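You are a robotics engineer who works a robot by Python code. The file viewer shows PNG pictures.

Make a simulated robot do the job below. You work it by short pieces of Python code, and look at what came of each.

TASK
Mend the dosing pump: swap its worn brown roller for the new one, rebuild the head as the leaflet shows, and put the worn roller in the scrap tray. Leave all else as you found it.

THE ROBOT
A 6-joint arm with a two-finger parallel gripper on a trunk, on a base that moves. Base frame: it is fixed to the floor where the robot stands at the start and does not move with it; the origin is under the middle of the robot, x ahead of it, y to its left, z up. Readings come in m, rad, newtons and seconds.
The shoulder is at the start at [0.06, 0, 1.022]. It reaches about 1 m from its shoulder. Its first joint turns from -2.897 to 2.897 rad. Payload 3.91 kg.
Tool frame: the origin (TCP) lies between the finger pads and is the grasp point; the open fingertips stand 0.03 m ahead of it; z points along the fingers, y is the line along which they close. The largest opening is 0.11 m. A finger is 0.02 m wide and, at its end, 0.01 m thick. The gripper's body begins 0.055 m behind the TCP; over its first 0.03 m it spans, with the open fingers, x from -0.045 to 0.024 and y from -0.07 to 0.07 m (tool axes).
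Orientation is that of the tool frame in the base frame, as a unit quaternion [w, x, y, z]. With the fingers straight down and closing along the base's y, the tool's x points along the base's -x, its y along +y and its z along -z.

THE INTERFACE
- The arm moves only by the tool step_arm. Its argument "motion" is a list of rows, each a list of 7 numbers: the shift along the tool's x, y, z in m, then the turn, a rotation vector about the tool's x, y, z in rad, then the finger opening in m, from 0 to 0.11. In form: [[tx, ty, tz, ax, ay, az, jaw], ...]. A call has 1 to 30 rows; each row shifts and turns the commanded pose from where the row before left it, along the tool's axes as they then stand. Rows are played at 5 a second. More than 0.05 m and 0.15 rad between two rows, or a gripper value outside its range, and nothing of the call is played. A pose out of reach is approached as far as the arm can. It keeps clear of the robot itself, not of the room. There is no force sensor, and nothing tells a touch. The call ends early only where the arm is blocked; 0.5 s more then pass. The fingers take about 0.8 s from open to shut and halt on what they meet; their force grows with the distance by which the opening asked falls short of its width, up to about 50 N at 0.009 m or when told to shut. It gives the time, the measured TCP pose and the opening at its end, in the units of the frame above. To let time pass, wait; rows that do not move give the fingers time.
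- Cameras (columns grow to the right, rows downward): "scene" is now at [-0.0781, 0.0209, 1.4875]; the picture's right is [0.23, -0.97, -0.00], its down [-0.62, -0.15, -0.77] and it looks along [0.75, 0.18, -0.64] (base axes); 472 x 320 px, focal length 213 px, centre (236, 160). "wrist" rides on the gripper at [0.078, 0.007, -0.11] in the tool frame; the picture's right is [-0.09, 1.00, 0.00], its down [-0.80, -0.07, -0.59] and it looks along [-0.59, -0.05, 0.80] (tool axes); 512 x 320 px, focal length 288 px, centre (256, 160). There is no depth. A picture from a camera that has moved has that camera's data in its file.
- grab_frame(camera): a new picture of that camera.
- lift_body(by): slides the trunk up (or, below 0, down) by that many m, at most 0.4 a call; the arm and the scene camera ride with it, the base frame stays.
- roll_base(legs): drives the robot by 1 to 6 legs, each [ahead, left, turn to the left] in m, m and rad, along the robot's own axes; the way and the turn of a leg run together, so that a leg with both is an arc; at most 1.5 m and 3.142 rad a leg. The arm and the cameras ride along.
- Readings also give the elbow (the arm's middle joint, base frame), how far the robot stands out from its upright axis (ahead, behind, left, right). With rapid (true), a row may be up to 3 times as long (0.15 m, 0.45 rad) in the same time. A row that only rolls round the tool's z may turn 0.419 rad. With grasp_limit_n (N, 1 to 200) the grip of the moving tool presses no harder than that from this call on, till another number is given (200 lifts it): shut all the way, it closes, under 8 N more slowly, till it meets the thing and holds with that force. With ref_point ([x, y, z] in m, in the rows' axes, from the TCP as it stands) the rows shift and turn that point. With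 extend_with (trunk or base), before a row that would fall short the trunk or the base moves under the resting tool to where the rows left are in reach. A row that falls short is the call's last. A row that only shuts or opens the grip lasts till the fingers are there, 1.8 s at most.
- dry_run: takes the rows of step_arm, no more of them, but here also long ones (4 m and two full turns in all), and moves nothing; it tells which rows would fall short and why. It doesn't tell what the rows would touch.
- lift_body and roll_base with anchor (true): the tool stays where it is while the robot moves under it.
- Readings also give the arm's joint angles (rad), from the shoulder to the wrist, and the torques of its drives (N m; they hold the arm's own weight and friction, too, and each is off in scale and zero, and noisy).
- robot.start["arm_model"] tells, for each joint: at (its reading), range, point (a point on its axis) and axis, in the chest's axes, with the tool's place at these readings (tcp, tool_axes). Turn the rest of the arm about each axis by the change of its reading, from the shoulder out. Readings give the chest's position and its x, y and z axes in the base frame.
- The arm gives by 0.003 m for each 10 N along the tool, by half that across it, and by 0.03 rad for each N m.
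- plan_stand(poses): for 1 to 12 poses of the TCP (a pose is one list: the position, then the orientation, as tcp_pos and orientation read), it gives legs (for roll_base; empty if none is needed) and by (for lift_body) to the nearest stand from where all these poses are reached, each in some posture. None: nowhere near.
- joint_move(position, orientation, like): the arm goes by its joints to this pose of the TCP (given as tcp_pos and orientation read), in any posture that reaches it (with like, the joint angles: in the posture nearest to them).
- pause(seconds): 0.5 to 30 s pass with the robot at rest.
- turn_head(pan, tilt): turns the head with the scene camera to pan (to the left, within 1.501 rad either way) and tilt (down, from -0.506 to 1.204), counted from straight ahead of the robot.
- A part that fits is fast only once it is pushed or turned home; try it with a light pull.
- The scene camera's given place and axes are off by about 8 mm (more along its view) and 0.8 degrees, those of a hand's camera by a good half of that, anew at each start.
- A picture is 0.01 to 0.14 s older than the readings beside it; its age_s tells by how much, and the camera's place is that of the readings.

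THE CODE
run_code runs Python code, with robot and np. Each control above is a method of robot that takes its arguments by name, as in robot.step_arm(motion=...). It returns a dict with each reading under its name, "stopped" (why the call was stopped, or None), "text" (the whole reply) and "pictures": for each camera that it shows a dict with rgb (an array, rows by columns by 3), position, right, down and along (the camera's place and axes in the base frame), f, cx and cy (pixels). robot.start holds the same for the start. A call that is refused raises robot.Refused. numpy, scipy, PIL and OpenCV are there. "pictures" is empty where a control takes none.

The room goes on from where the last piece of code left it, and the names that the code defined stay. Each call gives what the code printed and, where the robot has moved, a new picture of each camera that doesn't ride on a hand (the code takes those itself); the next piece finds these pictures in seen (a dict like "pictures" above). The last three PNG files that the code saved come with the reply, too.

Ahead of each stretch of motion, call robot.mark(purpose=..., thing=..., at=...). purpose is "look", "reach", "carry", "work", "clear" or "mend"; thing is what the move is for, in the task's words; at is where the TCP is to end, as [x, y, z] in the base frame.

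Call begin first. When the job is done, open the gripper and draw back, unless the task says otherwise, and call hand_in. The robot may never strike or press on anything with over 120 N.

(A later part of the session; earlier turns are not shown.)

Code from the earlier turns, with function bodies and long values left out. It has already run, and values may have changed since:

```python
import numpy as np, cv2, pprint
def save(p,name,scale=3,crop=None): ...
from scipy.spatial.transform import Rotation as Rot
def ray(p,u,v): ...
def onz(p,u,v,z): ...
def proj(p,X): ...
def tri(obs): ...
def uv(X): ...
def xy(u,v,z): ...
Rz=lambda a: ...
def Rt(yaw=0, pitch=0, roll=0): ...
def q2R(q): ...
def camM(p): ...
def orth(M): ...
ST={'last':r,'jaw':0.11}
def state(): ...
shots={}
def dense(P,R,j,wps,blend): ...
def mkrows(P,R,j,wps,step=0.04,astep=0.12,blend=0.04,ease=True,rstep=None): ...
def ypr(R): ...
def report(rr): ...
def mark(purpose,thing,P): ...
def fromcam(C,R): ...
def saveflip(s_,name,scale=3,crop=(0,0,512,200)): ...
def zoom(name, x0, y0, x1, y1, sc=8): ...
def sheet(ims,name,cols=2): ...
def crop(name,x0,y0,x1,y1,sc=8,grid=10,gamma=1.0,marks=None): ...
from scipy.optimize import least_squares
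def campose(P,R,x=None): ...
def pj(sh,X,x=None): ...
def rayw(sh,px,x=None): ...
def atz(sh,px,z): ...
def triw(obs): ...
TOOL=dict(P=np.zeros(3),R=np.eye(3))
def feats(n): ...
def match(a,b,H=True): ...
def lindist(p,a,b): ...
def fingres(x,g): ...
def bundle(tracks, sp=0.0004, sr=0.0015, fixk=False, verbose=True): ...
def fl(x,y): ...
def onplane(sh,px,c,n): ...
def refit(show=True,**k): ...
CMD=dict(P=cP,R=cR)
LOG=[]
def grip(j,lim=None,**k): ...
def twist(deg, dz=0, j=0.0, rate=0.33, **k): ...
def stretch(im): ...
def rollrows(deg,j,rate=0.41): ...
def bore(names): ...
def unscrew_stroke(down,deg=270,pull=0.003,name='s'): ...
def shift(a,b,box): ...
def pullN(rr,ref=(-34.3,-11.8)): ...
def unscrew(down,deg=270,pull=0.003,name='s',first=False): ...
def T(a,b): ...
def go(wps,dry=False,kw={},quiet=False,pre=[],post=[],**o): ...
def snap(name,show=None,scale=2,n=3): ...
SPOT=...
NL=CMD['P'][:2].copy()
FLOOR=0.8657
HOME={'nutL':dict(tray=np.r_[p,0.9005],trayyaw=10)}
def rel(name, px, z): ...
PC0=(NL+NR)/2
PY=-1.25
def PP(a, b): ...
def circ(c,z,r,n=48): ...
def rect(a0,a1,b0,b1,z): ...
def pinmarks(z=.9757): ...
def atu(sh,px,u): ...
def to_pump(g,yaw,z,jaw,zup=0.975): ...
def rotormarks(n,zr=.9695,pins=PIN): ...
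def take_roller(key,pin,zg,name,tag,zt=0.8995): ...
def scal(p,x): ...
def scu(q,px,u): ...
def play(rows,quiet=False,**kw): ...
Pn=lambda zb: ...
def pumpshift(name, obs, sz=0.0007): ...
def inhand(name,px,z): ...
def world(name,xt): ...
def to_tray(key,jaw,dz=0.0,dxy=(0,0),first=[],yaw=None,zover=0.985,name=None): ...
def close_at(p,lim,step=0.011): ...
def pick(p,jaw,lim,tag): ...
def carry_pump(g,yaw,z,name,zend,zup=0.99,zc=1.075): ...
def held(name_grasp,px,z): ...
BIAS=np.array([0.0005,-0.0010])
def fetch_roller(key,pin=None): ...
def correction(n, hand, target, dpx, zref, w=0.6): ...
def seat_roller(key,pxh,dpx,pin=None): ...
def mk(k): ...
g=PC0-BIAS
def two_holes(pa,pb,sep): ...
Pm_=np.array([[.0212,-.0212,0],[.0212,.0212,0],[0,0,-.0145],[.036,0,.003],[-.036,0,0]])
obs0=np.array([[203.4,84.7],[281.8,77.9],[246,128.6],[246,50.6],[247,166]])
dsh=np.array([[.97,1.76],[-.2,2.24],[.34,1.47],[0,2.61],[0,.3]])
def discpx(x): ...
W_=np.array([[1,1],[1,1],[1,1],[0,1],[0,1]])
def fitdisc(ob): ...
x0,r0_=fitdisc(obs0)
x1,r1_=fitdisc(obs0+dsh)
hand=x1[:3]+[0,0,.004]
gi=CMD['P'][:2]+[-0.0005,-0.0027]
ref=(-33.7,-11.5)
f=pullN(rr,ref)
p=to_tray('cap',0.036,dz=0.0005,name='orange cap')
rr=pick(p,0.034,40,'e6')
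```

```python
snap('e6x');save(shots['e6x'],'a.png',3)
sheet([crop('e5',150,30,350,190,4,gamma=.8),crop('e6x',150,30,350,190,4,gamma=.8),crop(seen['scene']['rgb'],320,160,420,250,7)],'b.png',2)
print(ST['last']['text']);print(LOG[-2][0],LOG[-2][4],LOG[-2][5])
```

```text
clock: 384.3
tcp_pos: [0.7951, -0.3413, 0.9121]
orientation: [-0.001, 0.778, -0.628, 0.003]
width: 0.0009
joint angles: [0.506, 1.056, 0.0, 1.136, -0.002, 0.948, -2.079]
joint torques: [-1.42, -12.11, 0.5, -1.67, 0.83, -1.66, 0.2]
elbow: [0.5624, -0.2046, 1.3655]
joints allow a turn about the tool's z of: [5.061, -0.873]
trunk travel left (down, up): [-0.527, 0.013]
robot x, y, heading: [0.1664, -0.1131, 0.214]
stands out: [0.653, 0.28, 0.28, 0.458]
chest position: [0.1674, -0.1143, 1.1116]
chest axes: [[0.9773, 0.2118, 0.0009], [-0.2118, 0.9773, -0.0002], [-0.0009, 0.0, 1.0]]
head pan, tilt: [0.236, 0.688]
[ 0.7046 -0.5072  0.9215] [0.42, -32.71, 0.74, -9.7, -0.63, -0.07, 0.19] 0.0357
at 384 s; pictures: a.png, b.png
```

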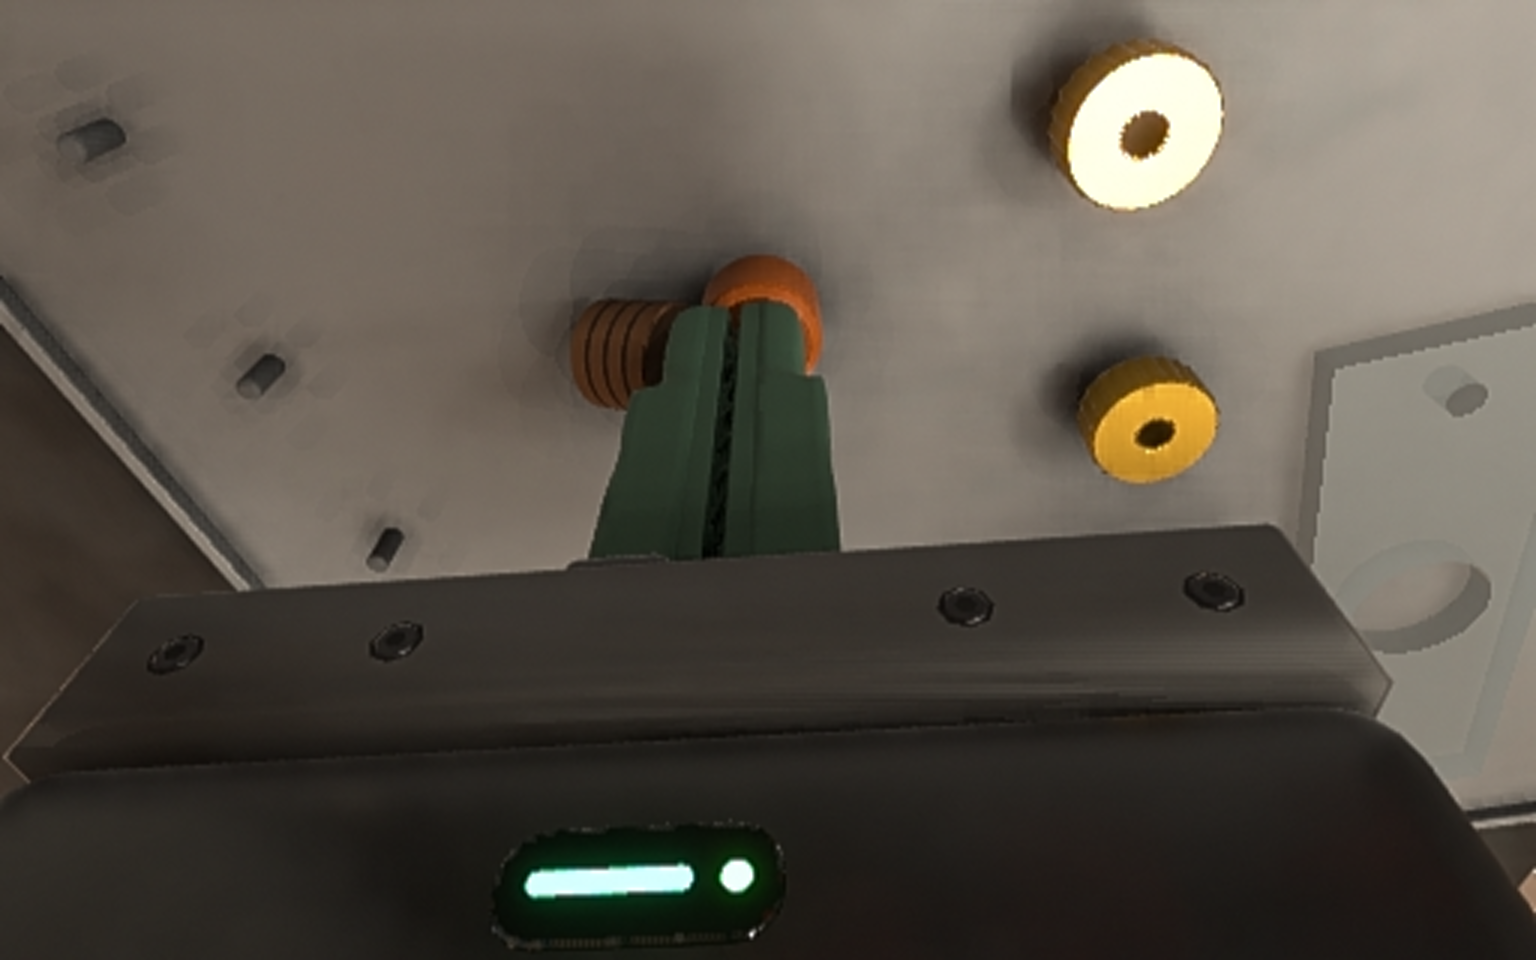

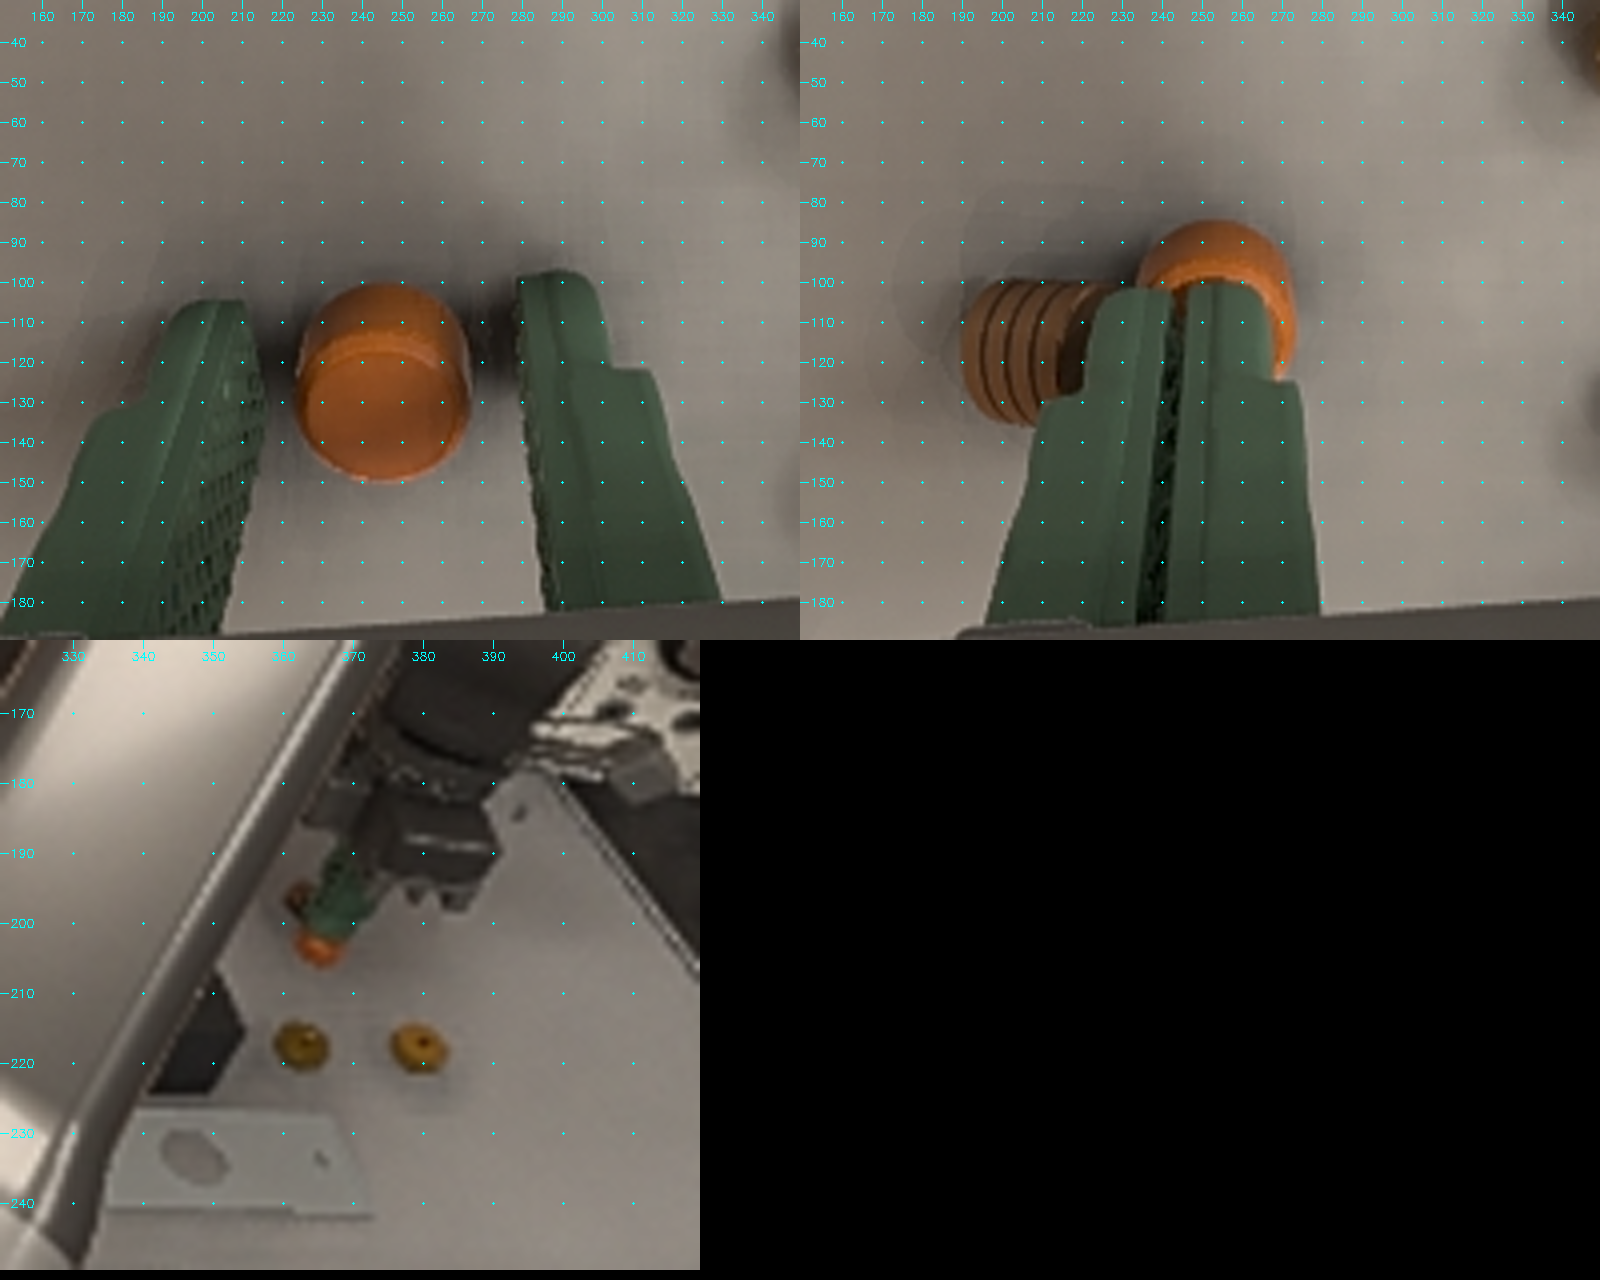

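```python
mark('mend','orange cap',[*p[:2],0.945])
go([([*p[:2],0.922],None,0.0),([*p[:2],0.945],None,0.05)],step=0.012,blend=0,post=[[0,0,0,0,0,0,0.05]])
snap('e8',n=5)
sheet([crop('e8',150,20,330,170,8,gamma=.8)],'a.png',1)
```

```text
P [ 0.7033 -0.506   0.9463] ypr [89.72  0.32 -0.02] m-c [ 1.9 -1.3  1.3] [ 5.6 -0.3 -4.9] w 0.05 t 385.9 q7 -2.08 tau [0.13, -32.05, 0.93, -9.17, -0.59, 0.01, 0.22]
at 386 s; pictures: scene, a.png
```

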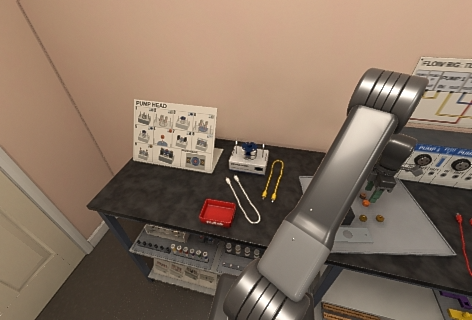

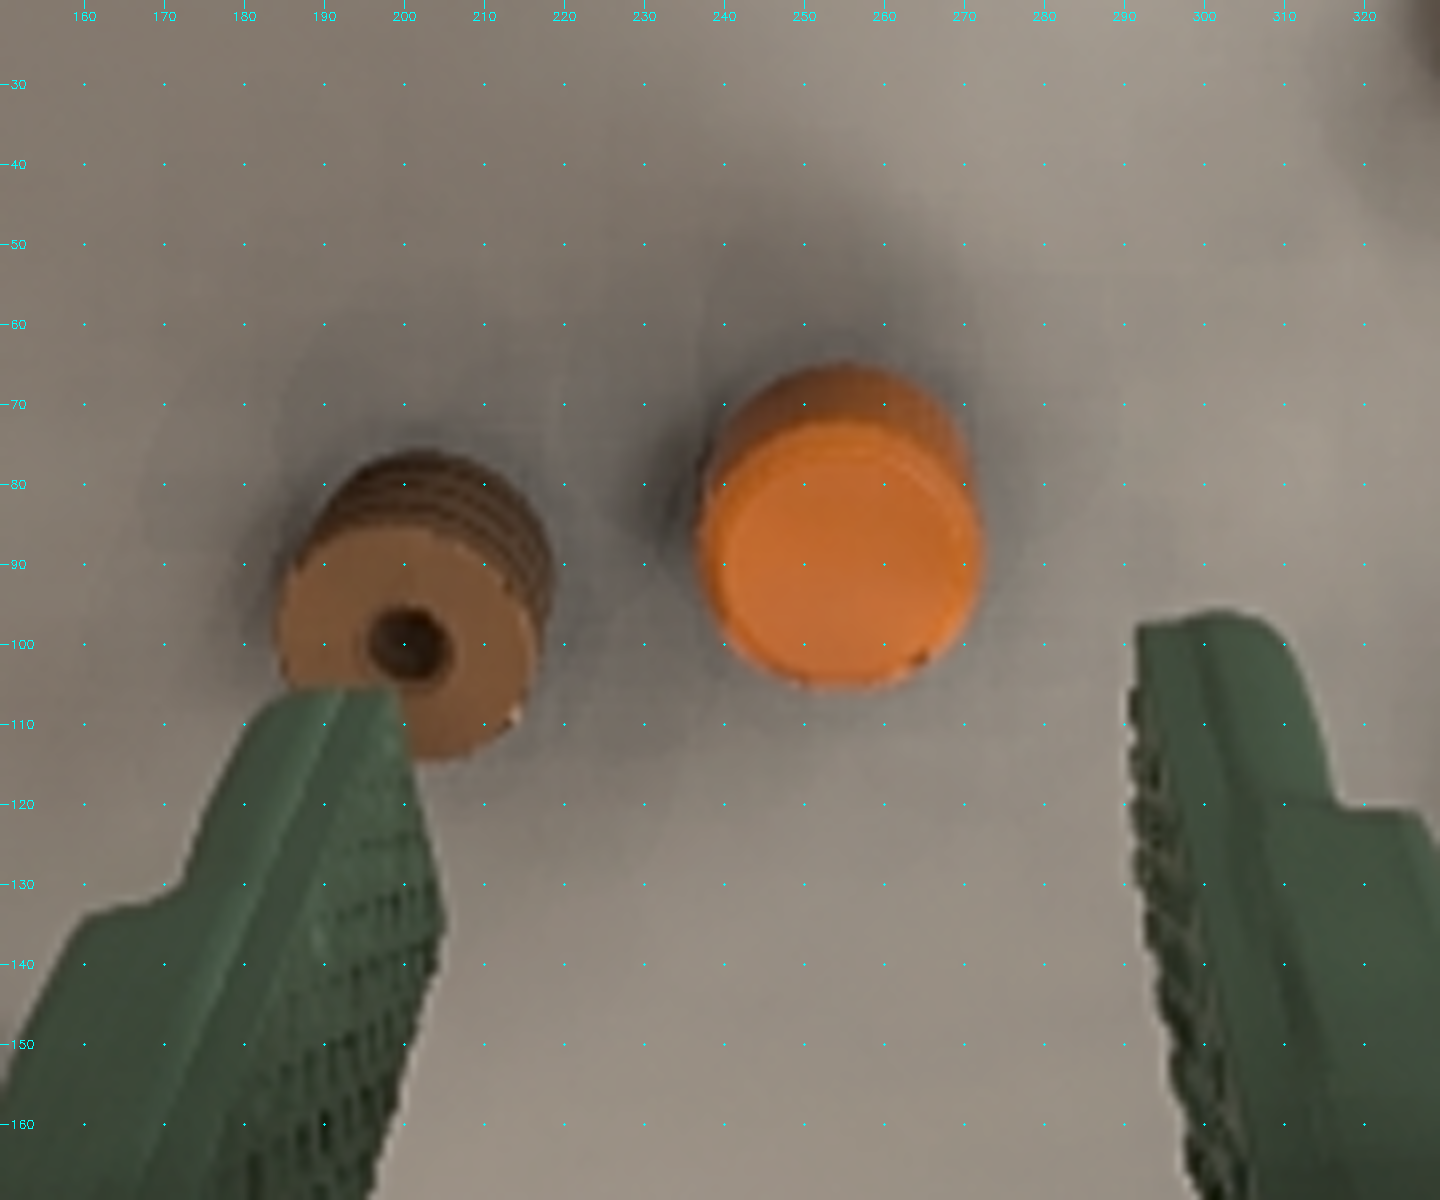

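```python
sheet([crop(k,0,0,512,200,1.5,grid=0,gamma=.8) for k in ('BL5','FR5','f6','e8')],'a.png',2)
cp=atz('e8',(254.5,89.8),FLOOR+.017)[:2];wp=atz('e8',(200.8,100),FLOOR+.0175)[:2];print(cp,wp,wp-cp,SPOT['cap'],SPOT['worn'])
print(pj('FR5',[*SPOT['worn'],.88]),pj('FR5',[*wp,.88]),pj('f6',[*wp,.88]))
for i,l in enumerate(LOG[-28:]): print(i,l[0],np.round((l[0]-l[2]['P'])*1e3,1),l[4],l[5])
```

```text
[ 0.6989 -0.5072] [ 0.7355 -0.5036] [0.0366 0.0036] [ 0.7014 -0.5047] [ 0.7785 -0.536 ]
[139.022   72.6116] [247.1935  43.9543] [105.071  -26.3333]
0 [0.8256 0.009  1.0167] [ 2.4 -2.9  0.7] [0.43, -32.55, 1.07, -11.38, -0.68, 0.03, 0.19] 0.0196
1 [0.8237 0.0096 1.0023] [ 1.4 -1.6  0.3] [0.38, -34.36, 0.56, -9.92, -0.78, -0.13, 0.28] 0.0196
2 [0.8233 0.0089 0.9849] [ 1.  -2.2  0.9] [-0.48, -30.29, 0.93, -8.22, -0.21, 0.57, 0.22] 0.0196
3 [0.8226 0.0104 0.9836] [ 0.4 -0.8 -0.4] [-0.09, -32.46, 0.54, -11.16, -0.64, 0.06, 0.16] 0.0316
4 [ 0.7574 -0.424   0.921 ] [ 0.1 -1.   0.3] [0.22, -33.33, 0.18, -8.95, -0.65, -0.12, 0.24] 0.0331
5 [ 0.7574 -0.4234  0.8998] [ 0.1 -0.5  1.1] [0.64, -34.11, 0.32, -8.64, -0.54, 0.03, 0.19] 0.0199
6 [0.8673 0.0114 1.0164] [1.7 0.5 0.4] [-0.3, -35.54, 0.6, -11.05, -0.69, -0.1, 0.2] 0.0198
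7 [0.8657 0.0098 1.0018] [-0.1 -1.4 -0.2] [1.14, -35.4, 0.75, -11.43, -0.83, -0.06, 0.18] 0.0198
8 [0.8661 0.0101 0.9862] [ 0.3 -1.   2.2] [0.84, -33.69, 0.5, -10.28, -0.96, -0.18, 0.17] 0.0198
9 [0.8664 0.0083 0.984 ] [ 0.6 -2.9 -0. ] [0.09, -36.2, 0.64, -10.69, -0.79, -0.13, 0.12] 0.0318
10 [ 0.7676 -0.4777  0.9198] [ 0.2 -0.7 -0.2] [-0.41, -35.3, 0.43, -9.48, -0.75, -0.12, 0.26] 0.0335
11 [ 0.7695 -0.4782  0.8993] [ 2.1 -1.2  1.3] [-0.14, -35.64, 1.12, -9.24, -0.71, -0.12, 0.26] 0.0196
12 [ 0.8237 -0.0302  1.0166] [1.4 0.4 0.6] [0.09, -31.69, 0.7, -11.61, -0.73, 0.0, 0.17] 0.0196
13 [ 0.8219 -0.0325  1.0083] [1.1 0.2 6.3] [0.61, -23.93, 0.59, -6.95, -0.44, -0.59, 0.18] 0.0196
14 [ 0.8221 -0.0328  1.0058] [ 2.  -1.1  0.3] [1.47, -33.26, 0.8, -11.42, -1.17, -0.34, 0.27] 0.0196
15 [ 0.821  -0.0333  0.9999] [-0.1 -1.3  0.9] [1.65, -31.48, 0.45, -11.58, -1.21, -0.86, 0.2] 0.0196
16 [ 0.822  -0.0334  0.9846] [ 0.9 -1.4  0.4] [1.01, -31.38, 0.78, -9.77, -1.3, -0.05, 0.25] 0.0196
17 [ 0.8227 -0.0338  0.986 ] [ 1.5 -1.8  1.8] [-0.24, -33.5, 0.71, -9.57, -0.77, -0.04, 0.21] 0.0315
18 [ 0.6864 -0.429   0.9248] [-0.3 -3.   0.6] [0.87, -30.2, 0.31, -8.65, -0.46, 0.01, 0.17] 0.0335
19 [ 0.6873 -0.4287  0.9037] [ 0.6 -2.7  1.5] [-0.72, -29.53, 0.49, -5.33, -0.09, 0.33, 0.21] 0.0197
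20 [ 0.8462 -0.0107  1.0435] [ 2.3 -0.9  0.5] [0.41, -33.35, 0.49, -11.94, -0.72, 0.06, 0.17] 0.0197
21 [ 0.8442 -0.0132  1.0318] [ 0.8 -0.7 -0.2] [0.65, -33.19, 0.92, -11.79, -0.77, -0.26, 0.17] 0.0197
22 [ 0.8437 -0.0125  1.0164] [0.3 0.  0.4] [-0.47, -33.42, 0.64, -11.73, -0.76, -0.18, 0.26] 0.0197
23 [ 0.8444 -0.0137  1.0077] [ 1.  -0.9  0.9] [1.08, -32.69, 0.78, -10.69, -0.91, -0.33, 0.17] 0.0197
24 [ 0.8442 -0.015   1.0056] [ 0.8 -2.2 -1.2] [-0.59, -33.81, 0.64, -10.34, -0.85, 0.04, 0.3] 0.0338
25 [ 0.7046 -0.5072  0.9215] [ 3.2 -2.5  1.5] [0.42, -32.71, 0.74, -9.7, -0.63, -0.07, 0.19] 0.0357
26 [ 0.7025 -0.5052  0.9121] [ 1.1 -0.5 14.1] [-1.42, -12.11, 0.5, -1.67, 0.83, -1.66, 0.2] 0.0009
27 [ 0.7033 -0.506   0.9463] [ 1.9 -1.3  1.3] [0.13, -32.05, 0.93, -9.17, -0.59, 0.01, 0.22] 0.05
at 386 s; pictures: a.png
```

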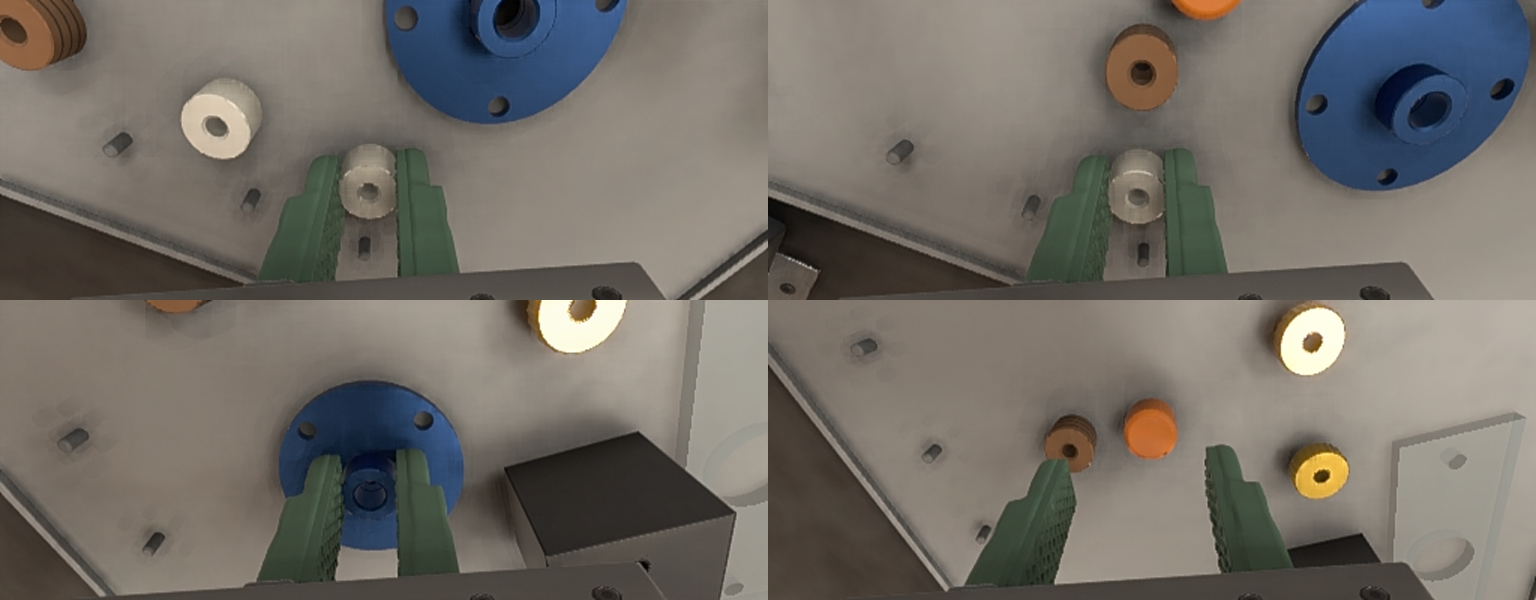

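```python
TB=np.array([0.0010,-0.0012])   # usual offset of the hand from its command over the tray
pc=np.r_[cp-TB,0.8985]
mark('mend','orange cap',pc)
go([([*pc[:2],0.924],Rt(25),0.036)],step=0.02,astep=0.14);snap('e9')
sheet([crop('e9',170,40,330,185,7,gamma=.8,marks=[pj('e9',circ(cp,FLOOR+.017,.0115)),pj('e9',circ(wp,FLOOR+.0175,.011)),pj(TOOL,[0,0,.924-FLOOR-.017])])],'a.png',1)
```

```text
P [ 0.6987 -0.507   0.9245] ypr [24.91  0.21  0.04] m-c [ 0.8 -1.1  0.5] [ 2.1 -3.  -1.6] w 0.0358 t 388.8 q7 -0.953 tau [1.24, -32.15, 0.47, -9.4, -0.56, 0.15, 0.19]
at 389 s; pictures: scene, a.png
```

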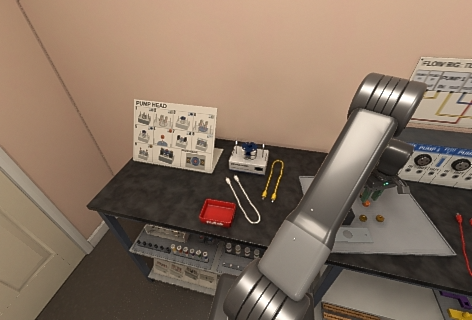

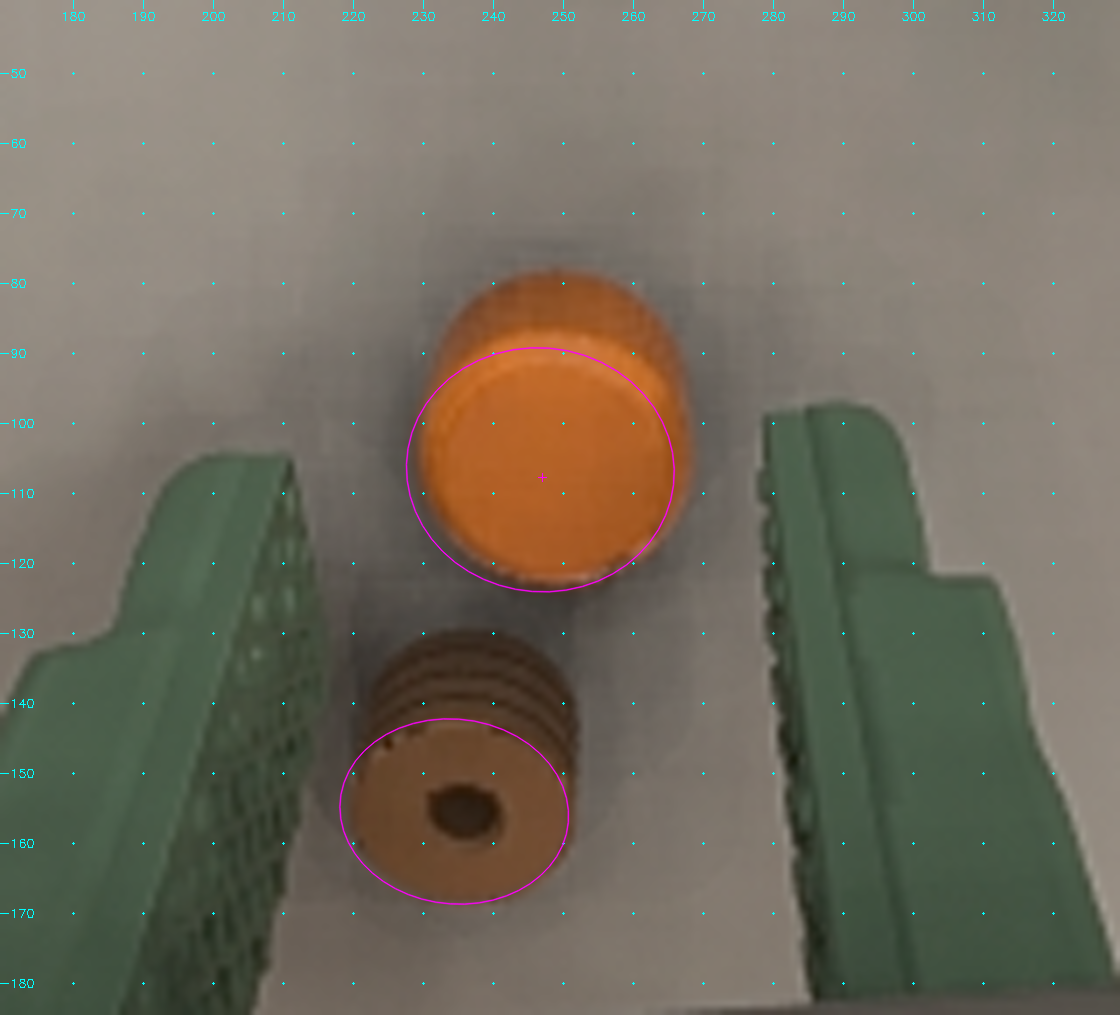

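```python
pc=pc+[-0.0007,0.0004,0]
rr=pick(pc,0.034,40,'e6');assert 0.02<rr['width']<0.026
g=PC0-BIAS;carry_pump(g,90+PY,1.044,'orange cap',1.022);snap('e7')
sheet([crop('e3',170,10,330,185,5,gamma=.7),crop('e7',170,10,330,185,5,gamma=.7,marks=[pj('e7',m) for m in pinmarks(.9755)+[circ(PC0,.9735,.036),circ(NL,.9985,.003)]])],'a.png',2)
print('cap in hand',[shift('e3',k,(228,94,264,150)) for k in ('e6','e7')],'pump',[shift('e3','e7',bx) for bx in [(203,52,223,72),(269,46,289,66),(225,28,270,45)]])
print(shots['e3']['P'],shots['e3']['Pc'],shots['e1']['P'],shots['e2']['P'])
```

```text
P [ 0.6981 -0.5082  0.8976] ypr [24.89  0.27  0.08] m-c [ 1.  -2.7 -0.9] [ 3.3 -3.7 -2. ] w 0.0228 t 390.8 q7 -0.955 tau [0.52, -32.31, 1.14, -9.0, -0.41, 0.0, 0.18]
P [ 0.8453 -0.0126  1.0432] ypr [88.34 -0.06 -0.07] m-c [ 1.4 -2.8 -0.8] [-1.  -1.3 -7.1] w 0.0228 t 395.6 q7 -1.234 tau [0.64, -32.98, 0.7, -11.53, -0.84, 0.05, 0.16]
cap in hand [None, (array([ 0.14, -0.86]), 0.966)] pump [(array([1.04, 1.15]), 0.99), (array([1.14, 0.69]), 0.981), (array([1.1, 0.8]), 0.976)]
[ 0.8466 -0.0105  1.0436] [ 0.8444 -0.0108  1.044 ] [ 0.844  -0.0112  1.022 ] [ 0.8446 -0.0136  1.0261]
at 396 s; pictures: scene, a.png
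```

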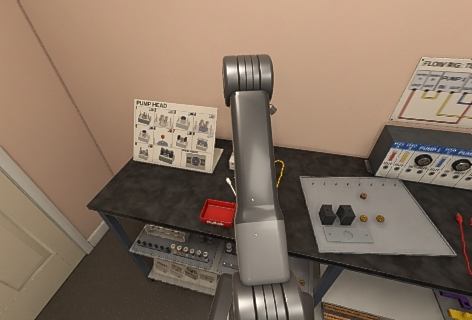

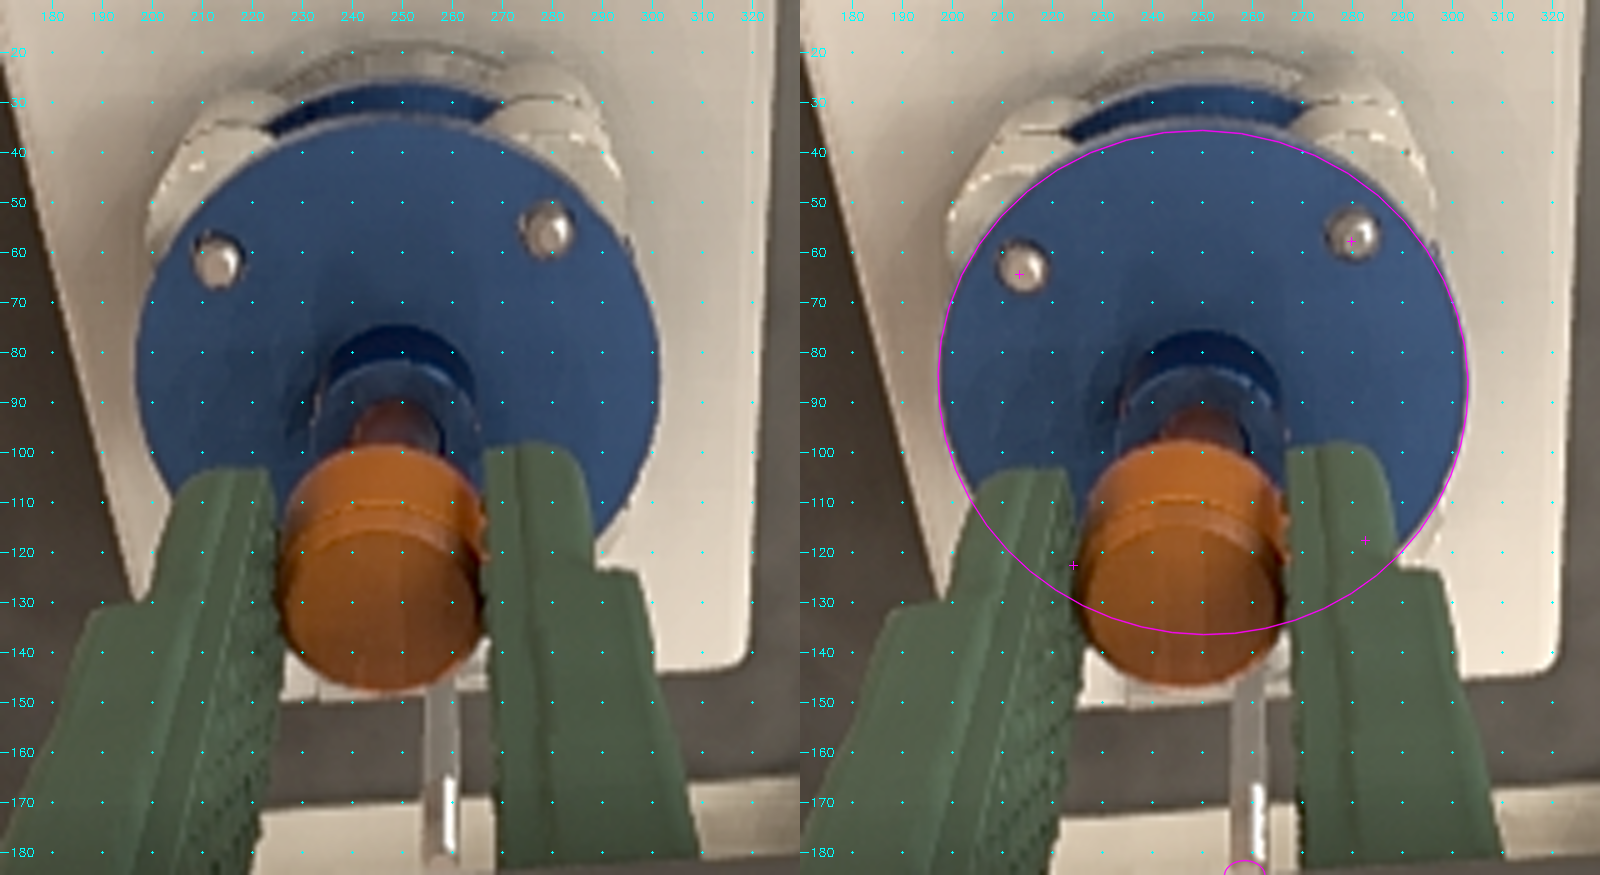

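```python
hand=inhand('e1',(246,131.3),1.0055)+[0.0004,0,0.0002];print(hand)
e=correction('e7',hand,PC0,np.array([0.8,-0.8]),.9755,w=.4)
gi=CMD['P'][:2]+e;print(gi)
rr=go([([*gi,1.035],None)],step=0.005,ease=False);snap('e10')
sheet([crop('e10',190,35,310,160,7,gamma=.7,marks=[pj('e10',m) for m in pinmarks(.9755)+[circ(PC0,.988,.010),circ(PC0,.988,.005)]])],'a.png',1)
```

```text
[-0.0013  0.      0.0167]
vis [-1.5499  0.0591] cmd [-0.015  -1.2667] use [-0.6289 -0.7364]
[ 0.8433 -0.0105]
P [ 0.8449 -0.0134  1.0347] ypr [88.46 -0.17 -0.05] m-c [ 1.6 -2.9 -0.3] [-3.  -0.7 -5.1] w 0.0228 t 396.5 q7 -1.234 tau [0.39, -32.63, 0.71, -11.69, -0.77, 0.03, 0.1]
at 396 s; pictures: scene, a.png
```

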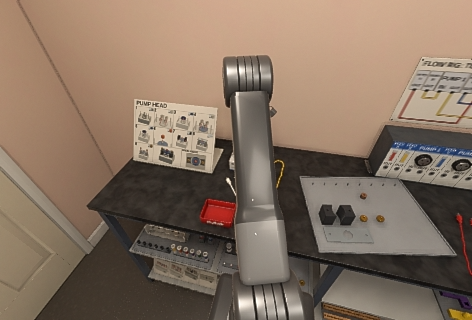

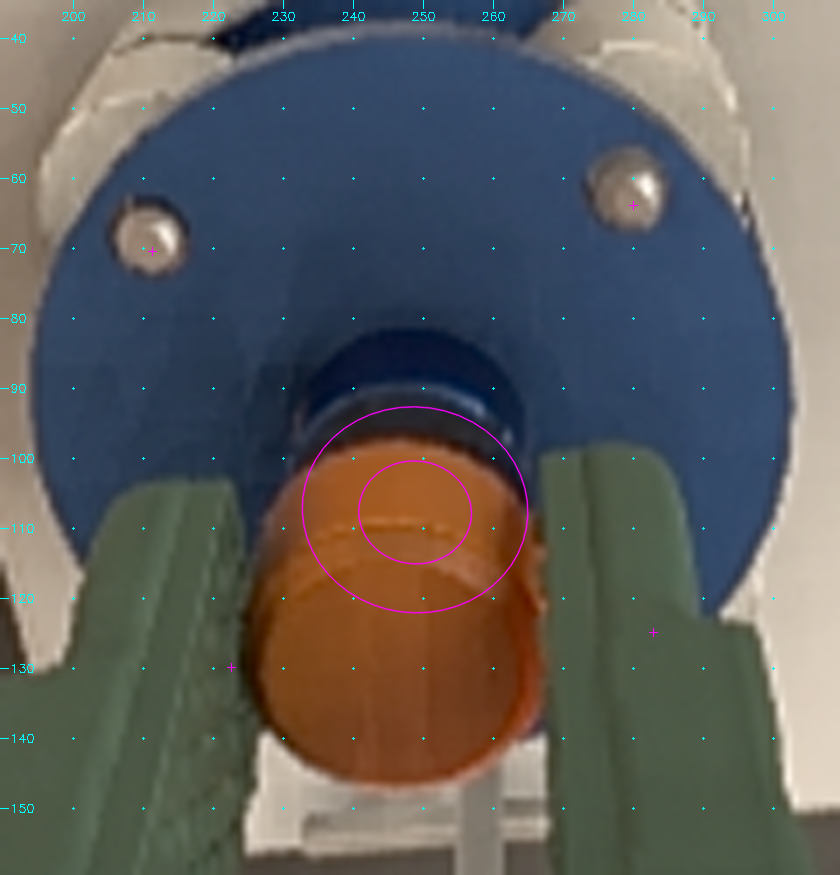

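```python
mark('work','orange cap',[*gi,1.022])
rr=go([([*gi,1.027],None)],step=0.004,ease=False);f=pullN(rr,ref);print(f);assert f>-8
rr=go([([*gi,1.018],None)],step=0.004,ease=False);print(pullN(rr,ref));snap('e11')
sheet([crop(k,170,30,330,180,5,gamma=.7) for k in ('e1','e11')],'a.png',2)
print('cap',shift('e1','e11',(228,94,264,145)),'pump',[shift('e1','e11',bx) for bx in [(197,65,217,85),(269,59,289,79),(225,36,270,50),(228,84,264,96)]])
```

```text
P [ 0.8444 -0.0114  1.0265] ypr [88.41 -0.19  0.05] m-c [ 1.2 -0.9 -0.5] [-3.3  0.9 -5.9] w 0.0228 t 397.4 q7 -1.232 tau [-0.39, -33.39, 0.5, -12.12, -0.67, -0.09, 0.25]
0.07286769644056111
P [ 0.8445 -0.0121  1.0217] ypr [88.4  -0.19 -0.22] m-c [ 1.2 -1.6  3.7] [-3.5 -3.8 -6.2] w 0.0228 t 398.2 q7 -1.232 tau [-0.58, -28.75, 0.79, -8.79, -0.24, -0.3, 0.1]
-7.305238415043657
cap (array([-0.01, -0.74]), 0.989) pump [(array([-0.21, -0.39]), 0.993), (array([ 0.09, -0.79]), 0.991), (array([ 0.35, -0.9 ]), 0.984), (array([-0.03, -0.17]), 0.988)]
at 398 s; pictures: scene, a.png
```

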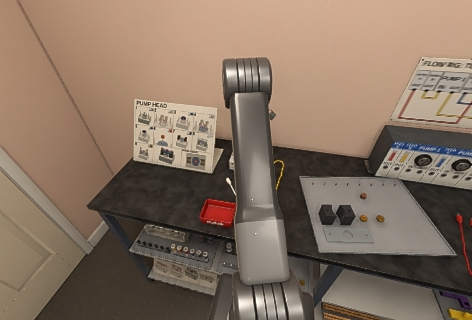

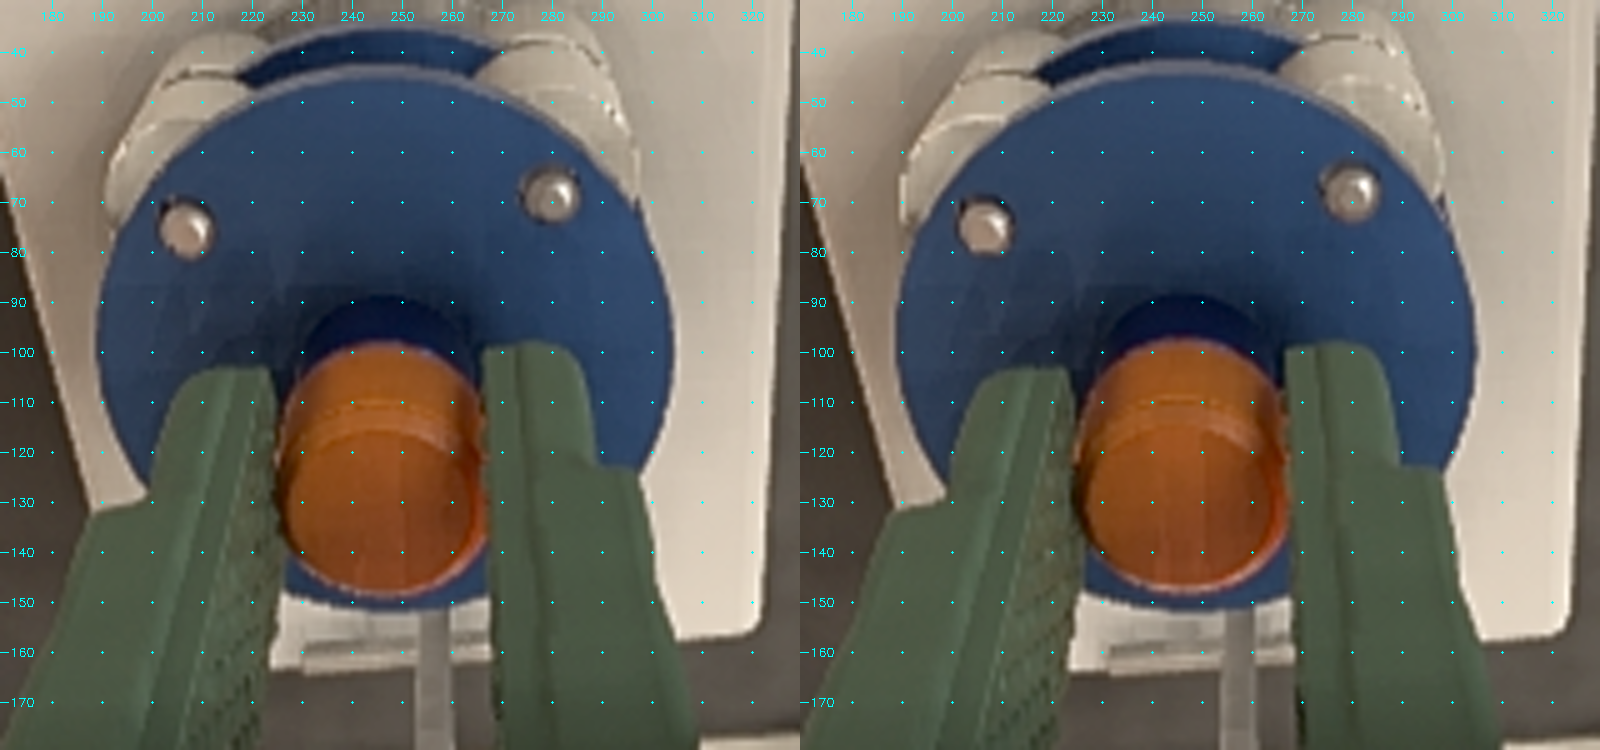

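```python
rr=go([([*gi,1.0145],None)],step=0.004,ease=False);print(pullN(rr,ref));snap('e12')
print('cap',shift('e1','e12',(228,94,264,145)),'pump',[shift('e1','e12',bx) for bx in [(197,65,217,85),(269,59,289,79),(225,36,270,50),(228,84,264,96)]])
mark('clear','orange cap',[*gi,1.07])
go([([*gi,1.0215],None)],step=0.008,ease=False,post=[[0,0,0,0,0,0,0.038]]);snap('e13')
def over_tray(key,jaw,name,zh,dxy=(0,0),yaw=None,zover=0.995):
    h=HOME[key];p=h['tray']+[*dxy,0];yaw=h['trayyaw'] if yaw is None else yaw
    y0=ypr(CMD['R'])[0];P0=CMD['P'].copy();mark('reach',name,p)
    go([([*P0[:2],1.08],None),([0.75,-0.21,1.07],Rt(y0+(yaw-y0)*.55),jaw),([*p[:2],zover],Rt(yaw)),([*p[:2],zh],None)],blend=[0.022,0.08,0.03],astep=0.14)
    return p
p=over_tray('shoeR',0.066,'right black block',0.965,zover=1.01);snap('d5')
def shoemarks(n,c,yaw,sgn,z):
    R=Rz(np.radians(yaw-90))[:2,:2]
    return [pj(n,np.array([[*(c+R@[a,sgn*b]),z] for a,b in [(-.025,-.0215),(.025,-.0215),(.025,.016),(-.025,.016),(-.025,-.0215)]])),pj(n,circ(c+R@[0,sgn*.004],z,.0033))]
sheet([crop('e13',170,30,330,180,5,gamma=.7),crop('d5',170,20,330,185,5,gamma=.6,marks=shoemarks('d5',p[:2]+TB,100.6,-1,FLOOR+.056))],'a.png',2)
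```

```text
P [ 0.8444 -0.0121  1.0216] ypr [88.43 -0.06 -0.31] m-c [ 1.1 -1.6  7.1] [-1.2 -5.4 -5.5] w 0.0228 t 398.6 q7 -1.232 tau [0.03, -23.85, 0.42, -4.52, 0.44, 0.35, 0.16]
-15.602753525856281
cap (array([ 0.03, -0.73]), 0.989) pump [(array([-0.11, -0.44]), 0.994), (array([ 0.27, -0.76]), 0.984), (array([ 0.52, -0.96]), 0.983), (array([ 0.37, -0.24]), 0.988)]
P [ 0.8437 -0.0124  1.0215] ypr [88.71  0.05  0.01] m-c [ 0.4 -1.8 -0. ] [ 0.9  0.2 -0.7] w 0.0378 t 399.3 q7 -1.241 tau [-0.06, -34.29, 0.54, -11.17, -0.75, -0.16, 0.25]
P [ 0.6074 -0.4126  0.9628] ypr [100.44   0.24  -0.13] m-c [ 0.  -2.3 -2.2] [ 4.5 -1.4 -2.8] w 0.066 t 403.5 q7 -2.194 tau [-0.35, -25.34, 0.47, -7.06, -0.58, -0.13, 0.3]
at 404 s; pictures: scene, a.png
```

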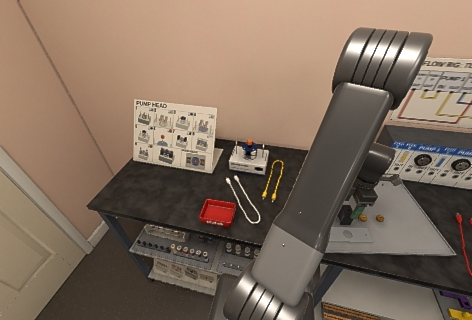

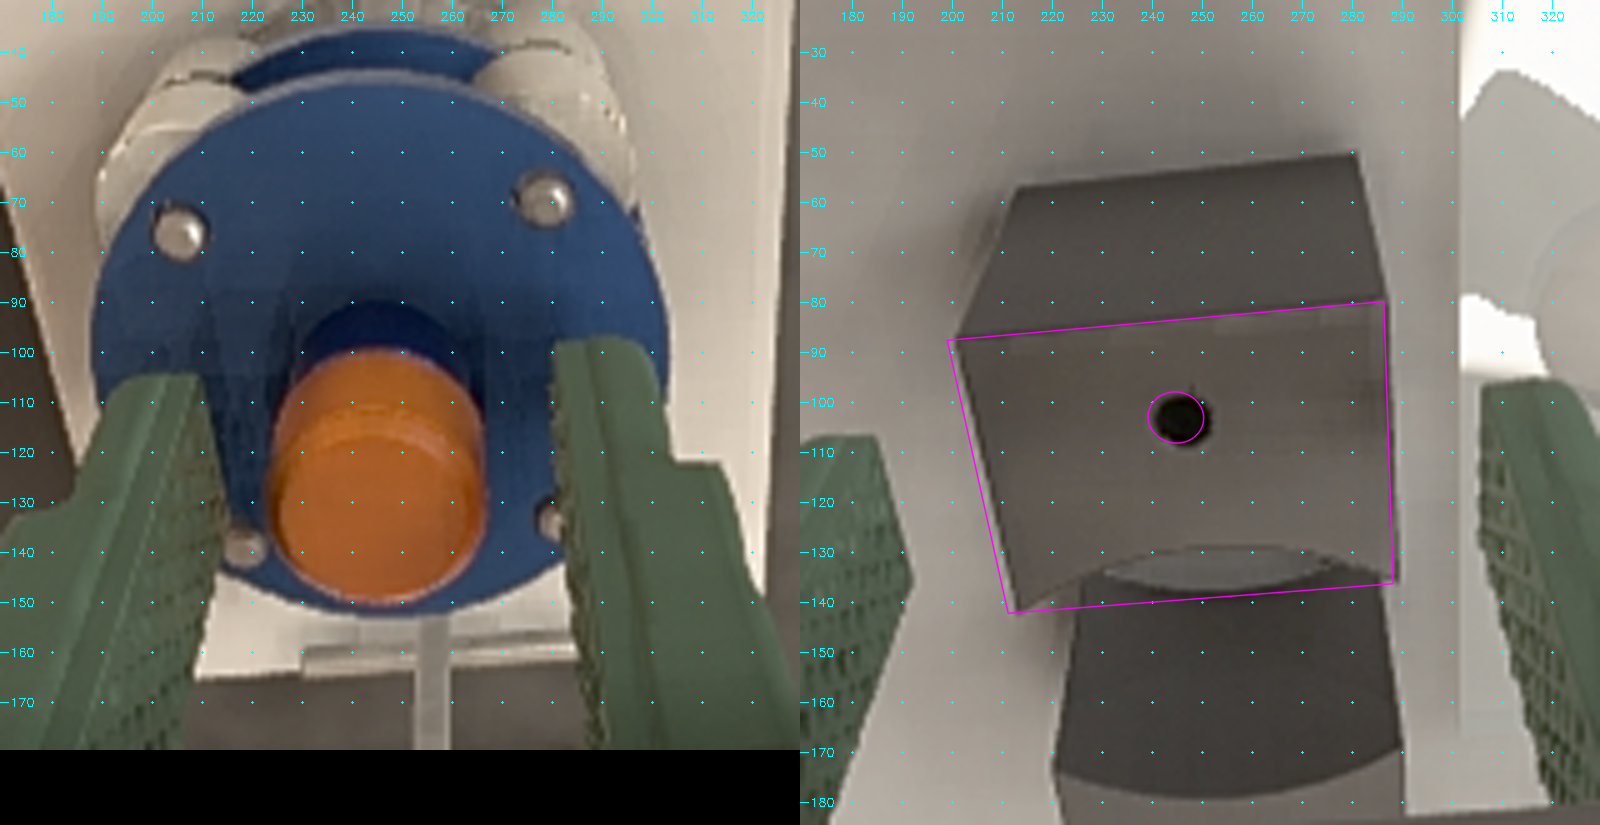

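```python
rr=go([(p,None,0.064)],step=0.014,post=[[0,0,0,0,0,0,0]],kw=dict(grasp_limit_n=30));snap('d6');assert 0.047<rr['width']<0.053
g=PP(0,-0.059)-BIAS;carry_pump(g,90+PY,1.072,'right black block',0.9835,zup=1.03,zc=1.10);snap('d7')
def railm(n,s): return [pj(n,m) for m in [circ(PP(0,s*.0628),.9215,.003),circ(PC0,1.0055,.0115)]]
sheet([crop(k,170,0,330,190,5,gamma=.7,marks=railm(k,-1)) for k in ('d2','d7')],'a.png',2)
print('shoe',[shift('d2','d7',bx) for bx in [(232,124,256,146),(198,66,220,86),(274,60,296,80)]],'pump',[shift('d2','d7',bx) for bx in [(212,26,232,46),(268,20,288,40),(240,42,262,62),(176,16,200,42),(298,4,324,32)]])
print(shots['d2']['P'],shots['d2']['Pc'],shots['d1']['P'])
```

```text
P [ 0.6085 -0.412   0.9275] ypr [100.43   0.07   0.17] m-c [ 1.1 -1.6  0.5] [ 0.7  3.2 -3. ] w 0.0506 t 405.6 q7 -2.187 tau [-0.15, -25.39, 0.23, -6.03, -0.57, 0.19, 0.24]
P [ 0.8431 -0.0699  1.0725] ypr [88.82  0.19  0.11] m-c [ 0.5 -1.1  0.5] [3.3 1.9 1.2] w 0.0505 t 409.6 q7 -1.33 tau [0.27, -33.65, 0.77, -11.53, -0.68, -0.04, 0.09]
shoe [(array([0.25, 0.81]), 0.999), (array([-0.68,  0.95]), 0.998), (array([-0.6 ,  0.37]), 0.998)] pump [(array([-2.64, -3.01]), 0.935), (array([ 0.33, -3.76]), 0.968), (array([-0.4 , -3.13]), 0.988), (array([-0.65, -3.48]), 0.999), (array([-0.16, -3.61]), 0.998)]
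[ 0.8433 -0.0715  1.0718] [ 0.8431 -0.0698  1.072 ] [ 0.8437 -0.0709  0.9835]
at 410 s; pictures: scene, a.png
```

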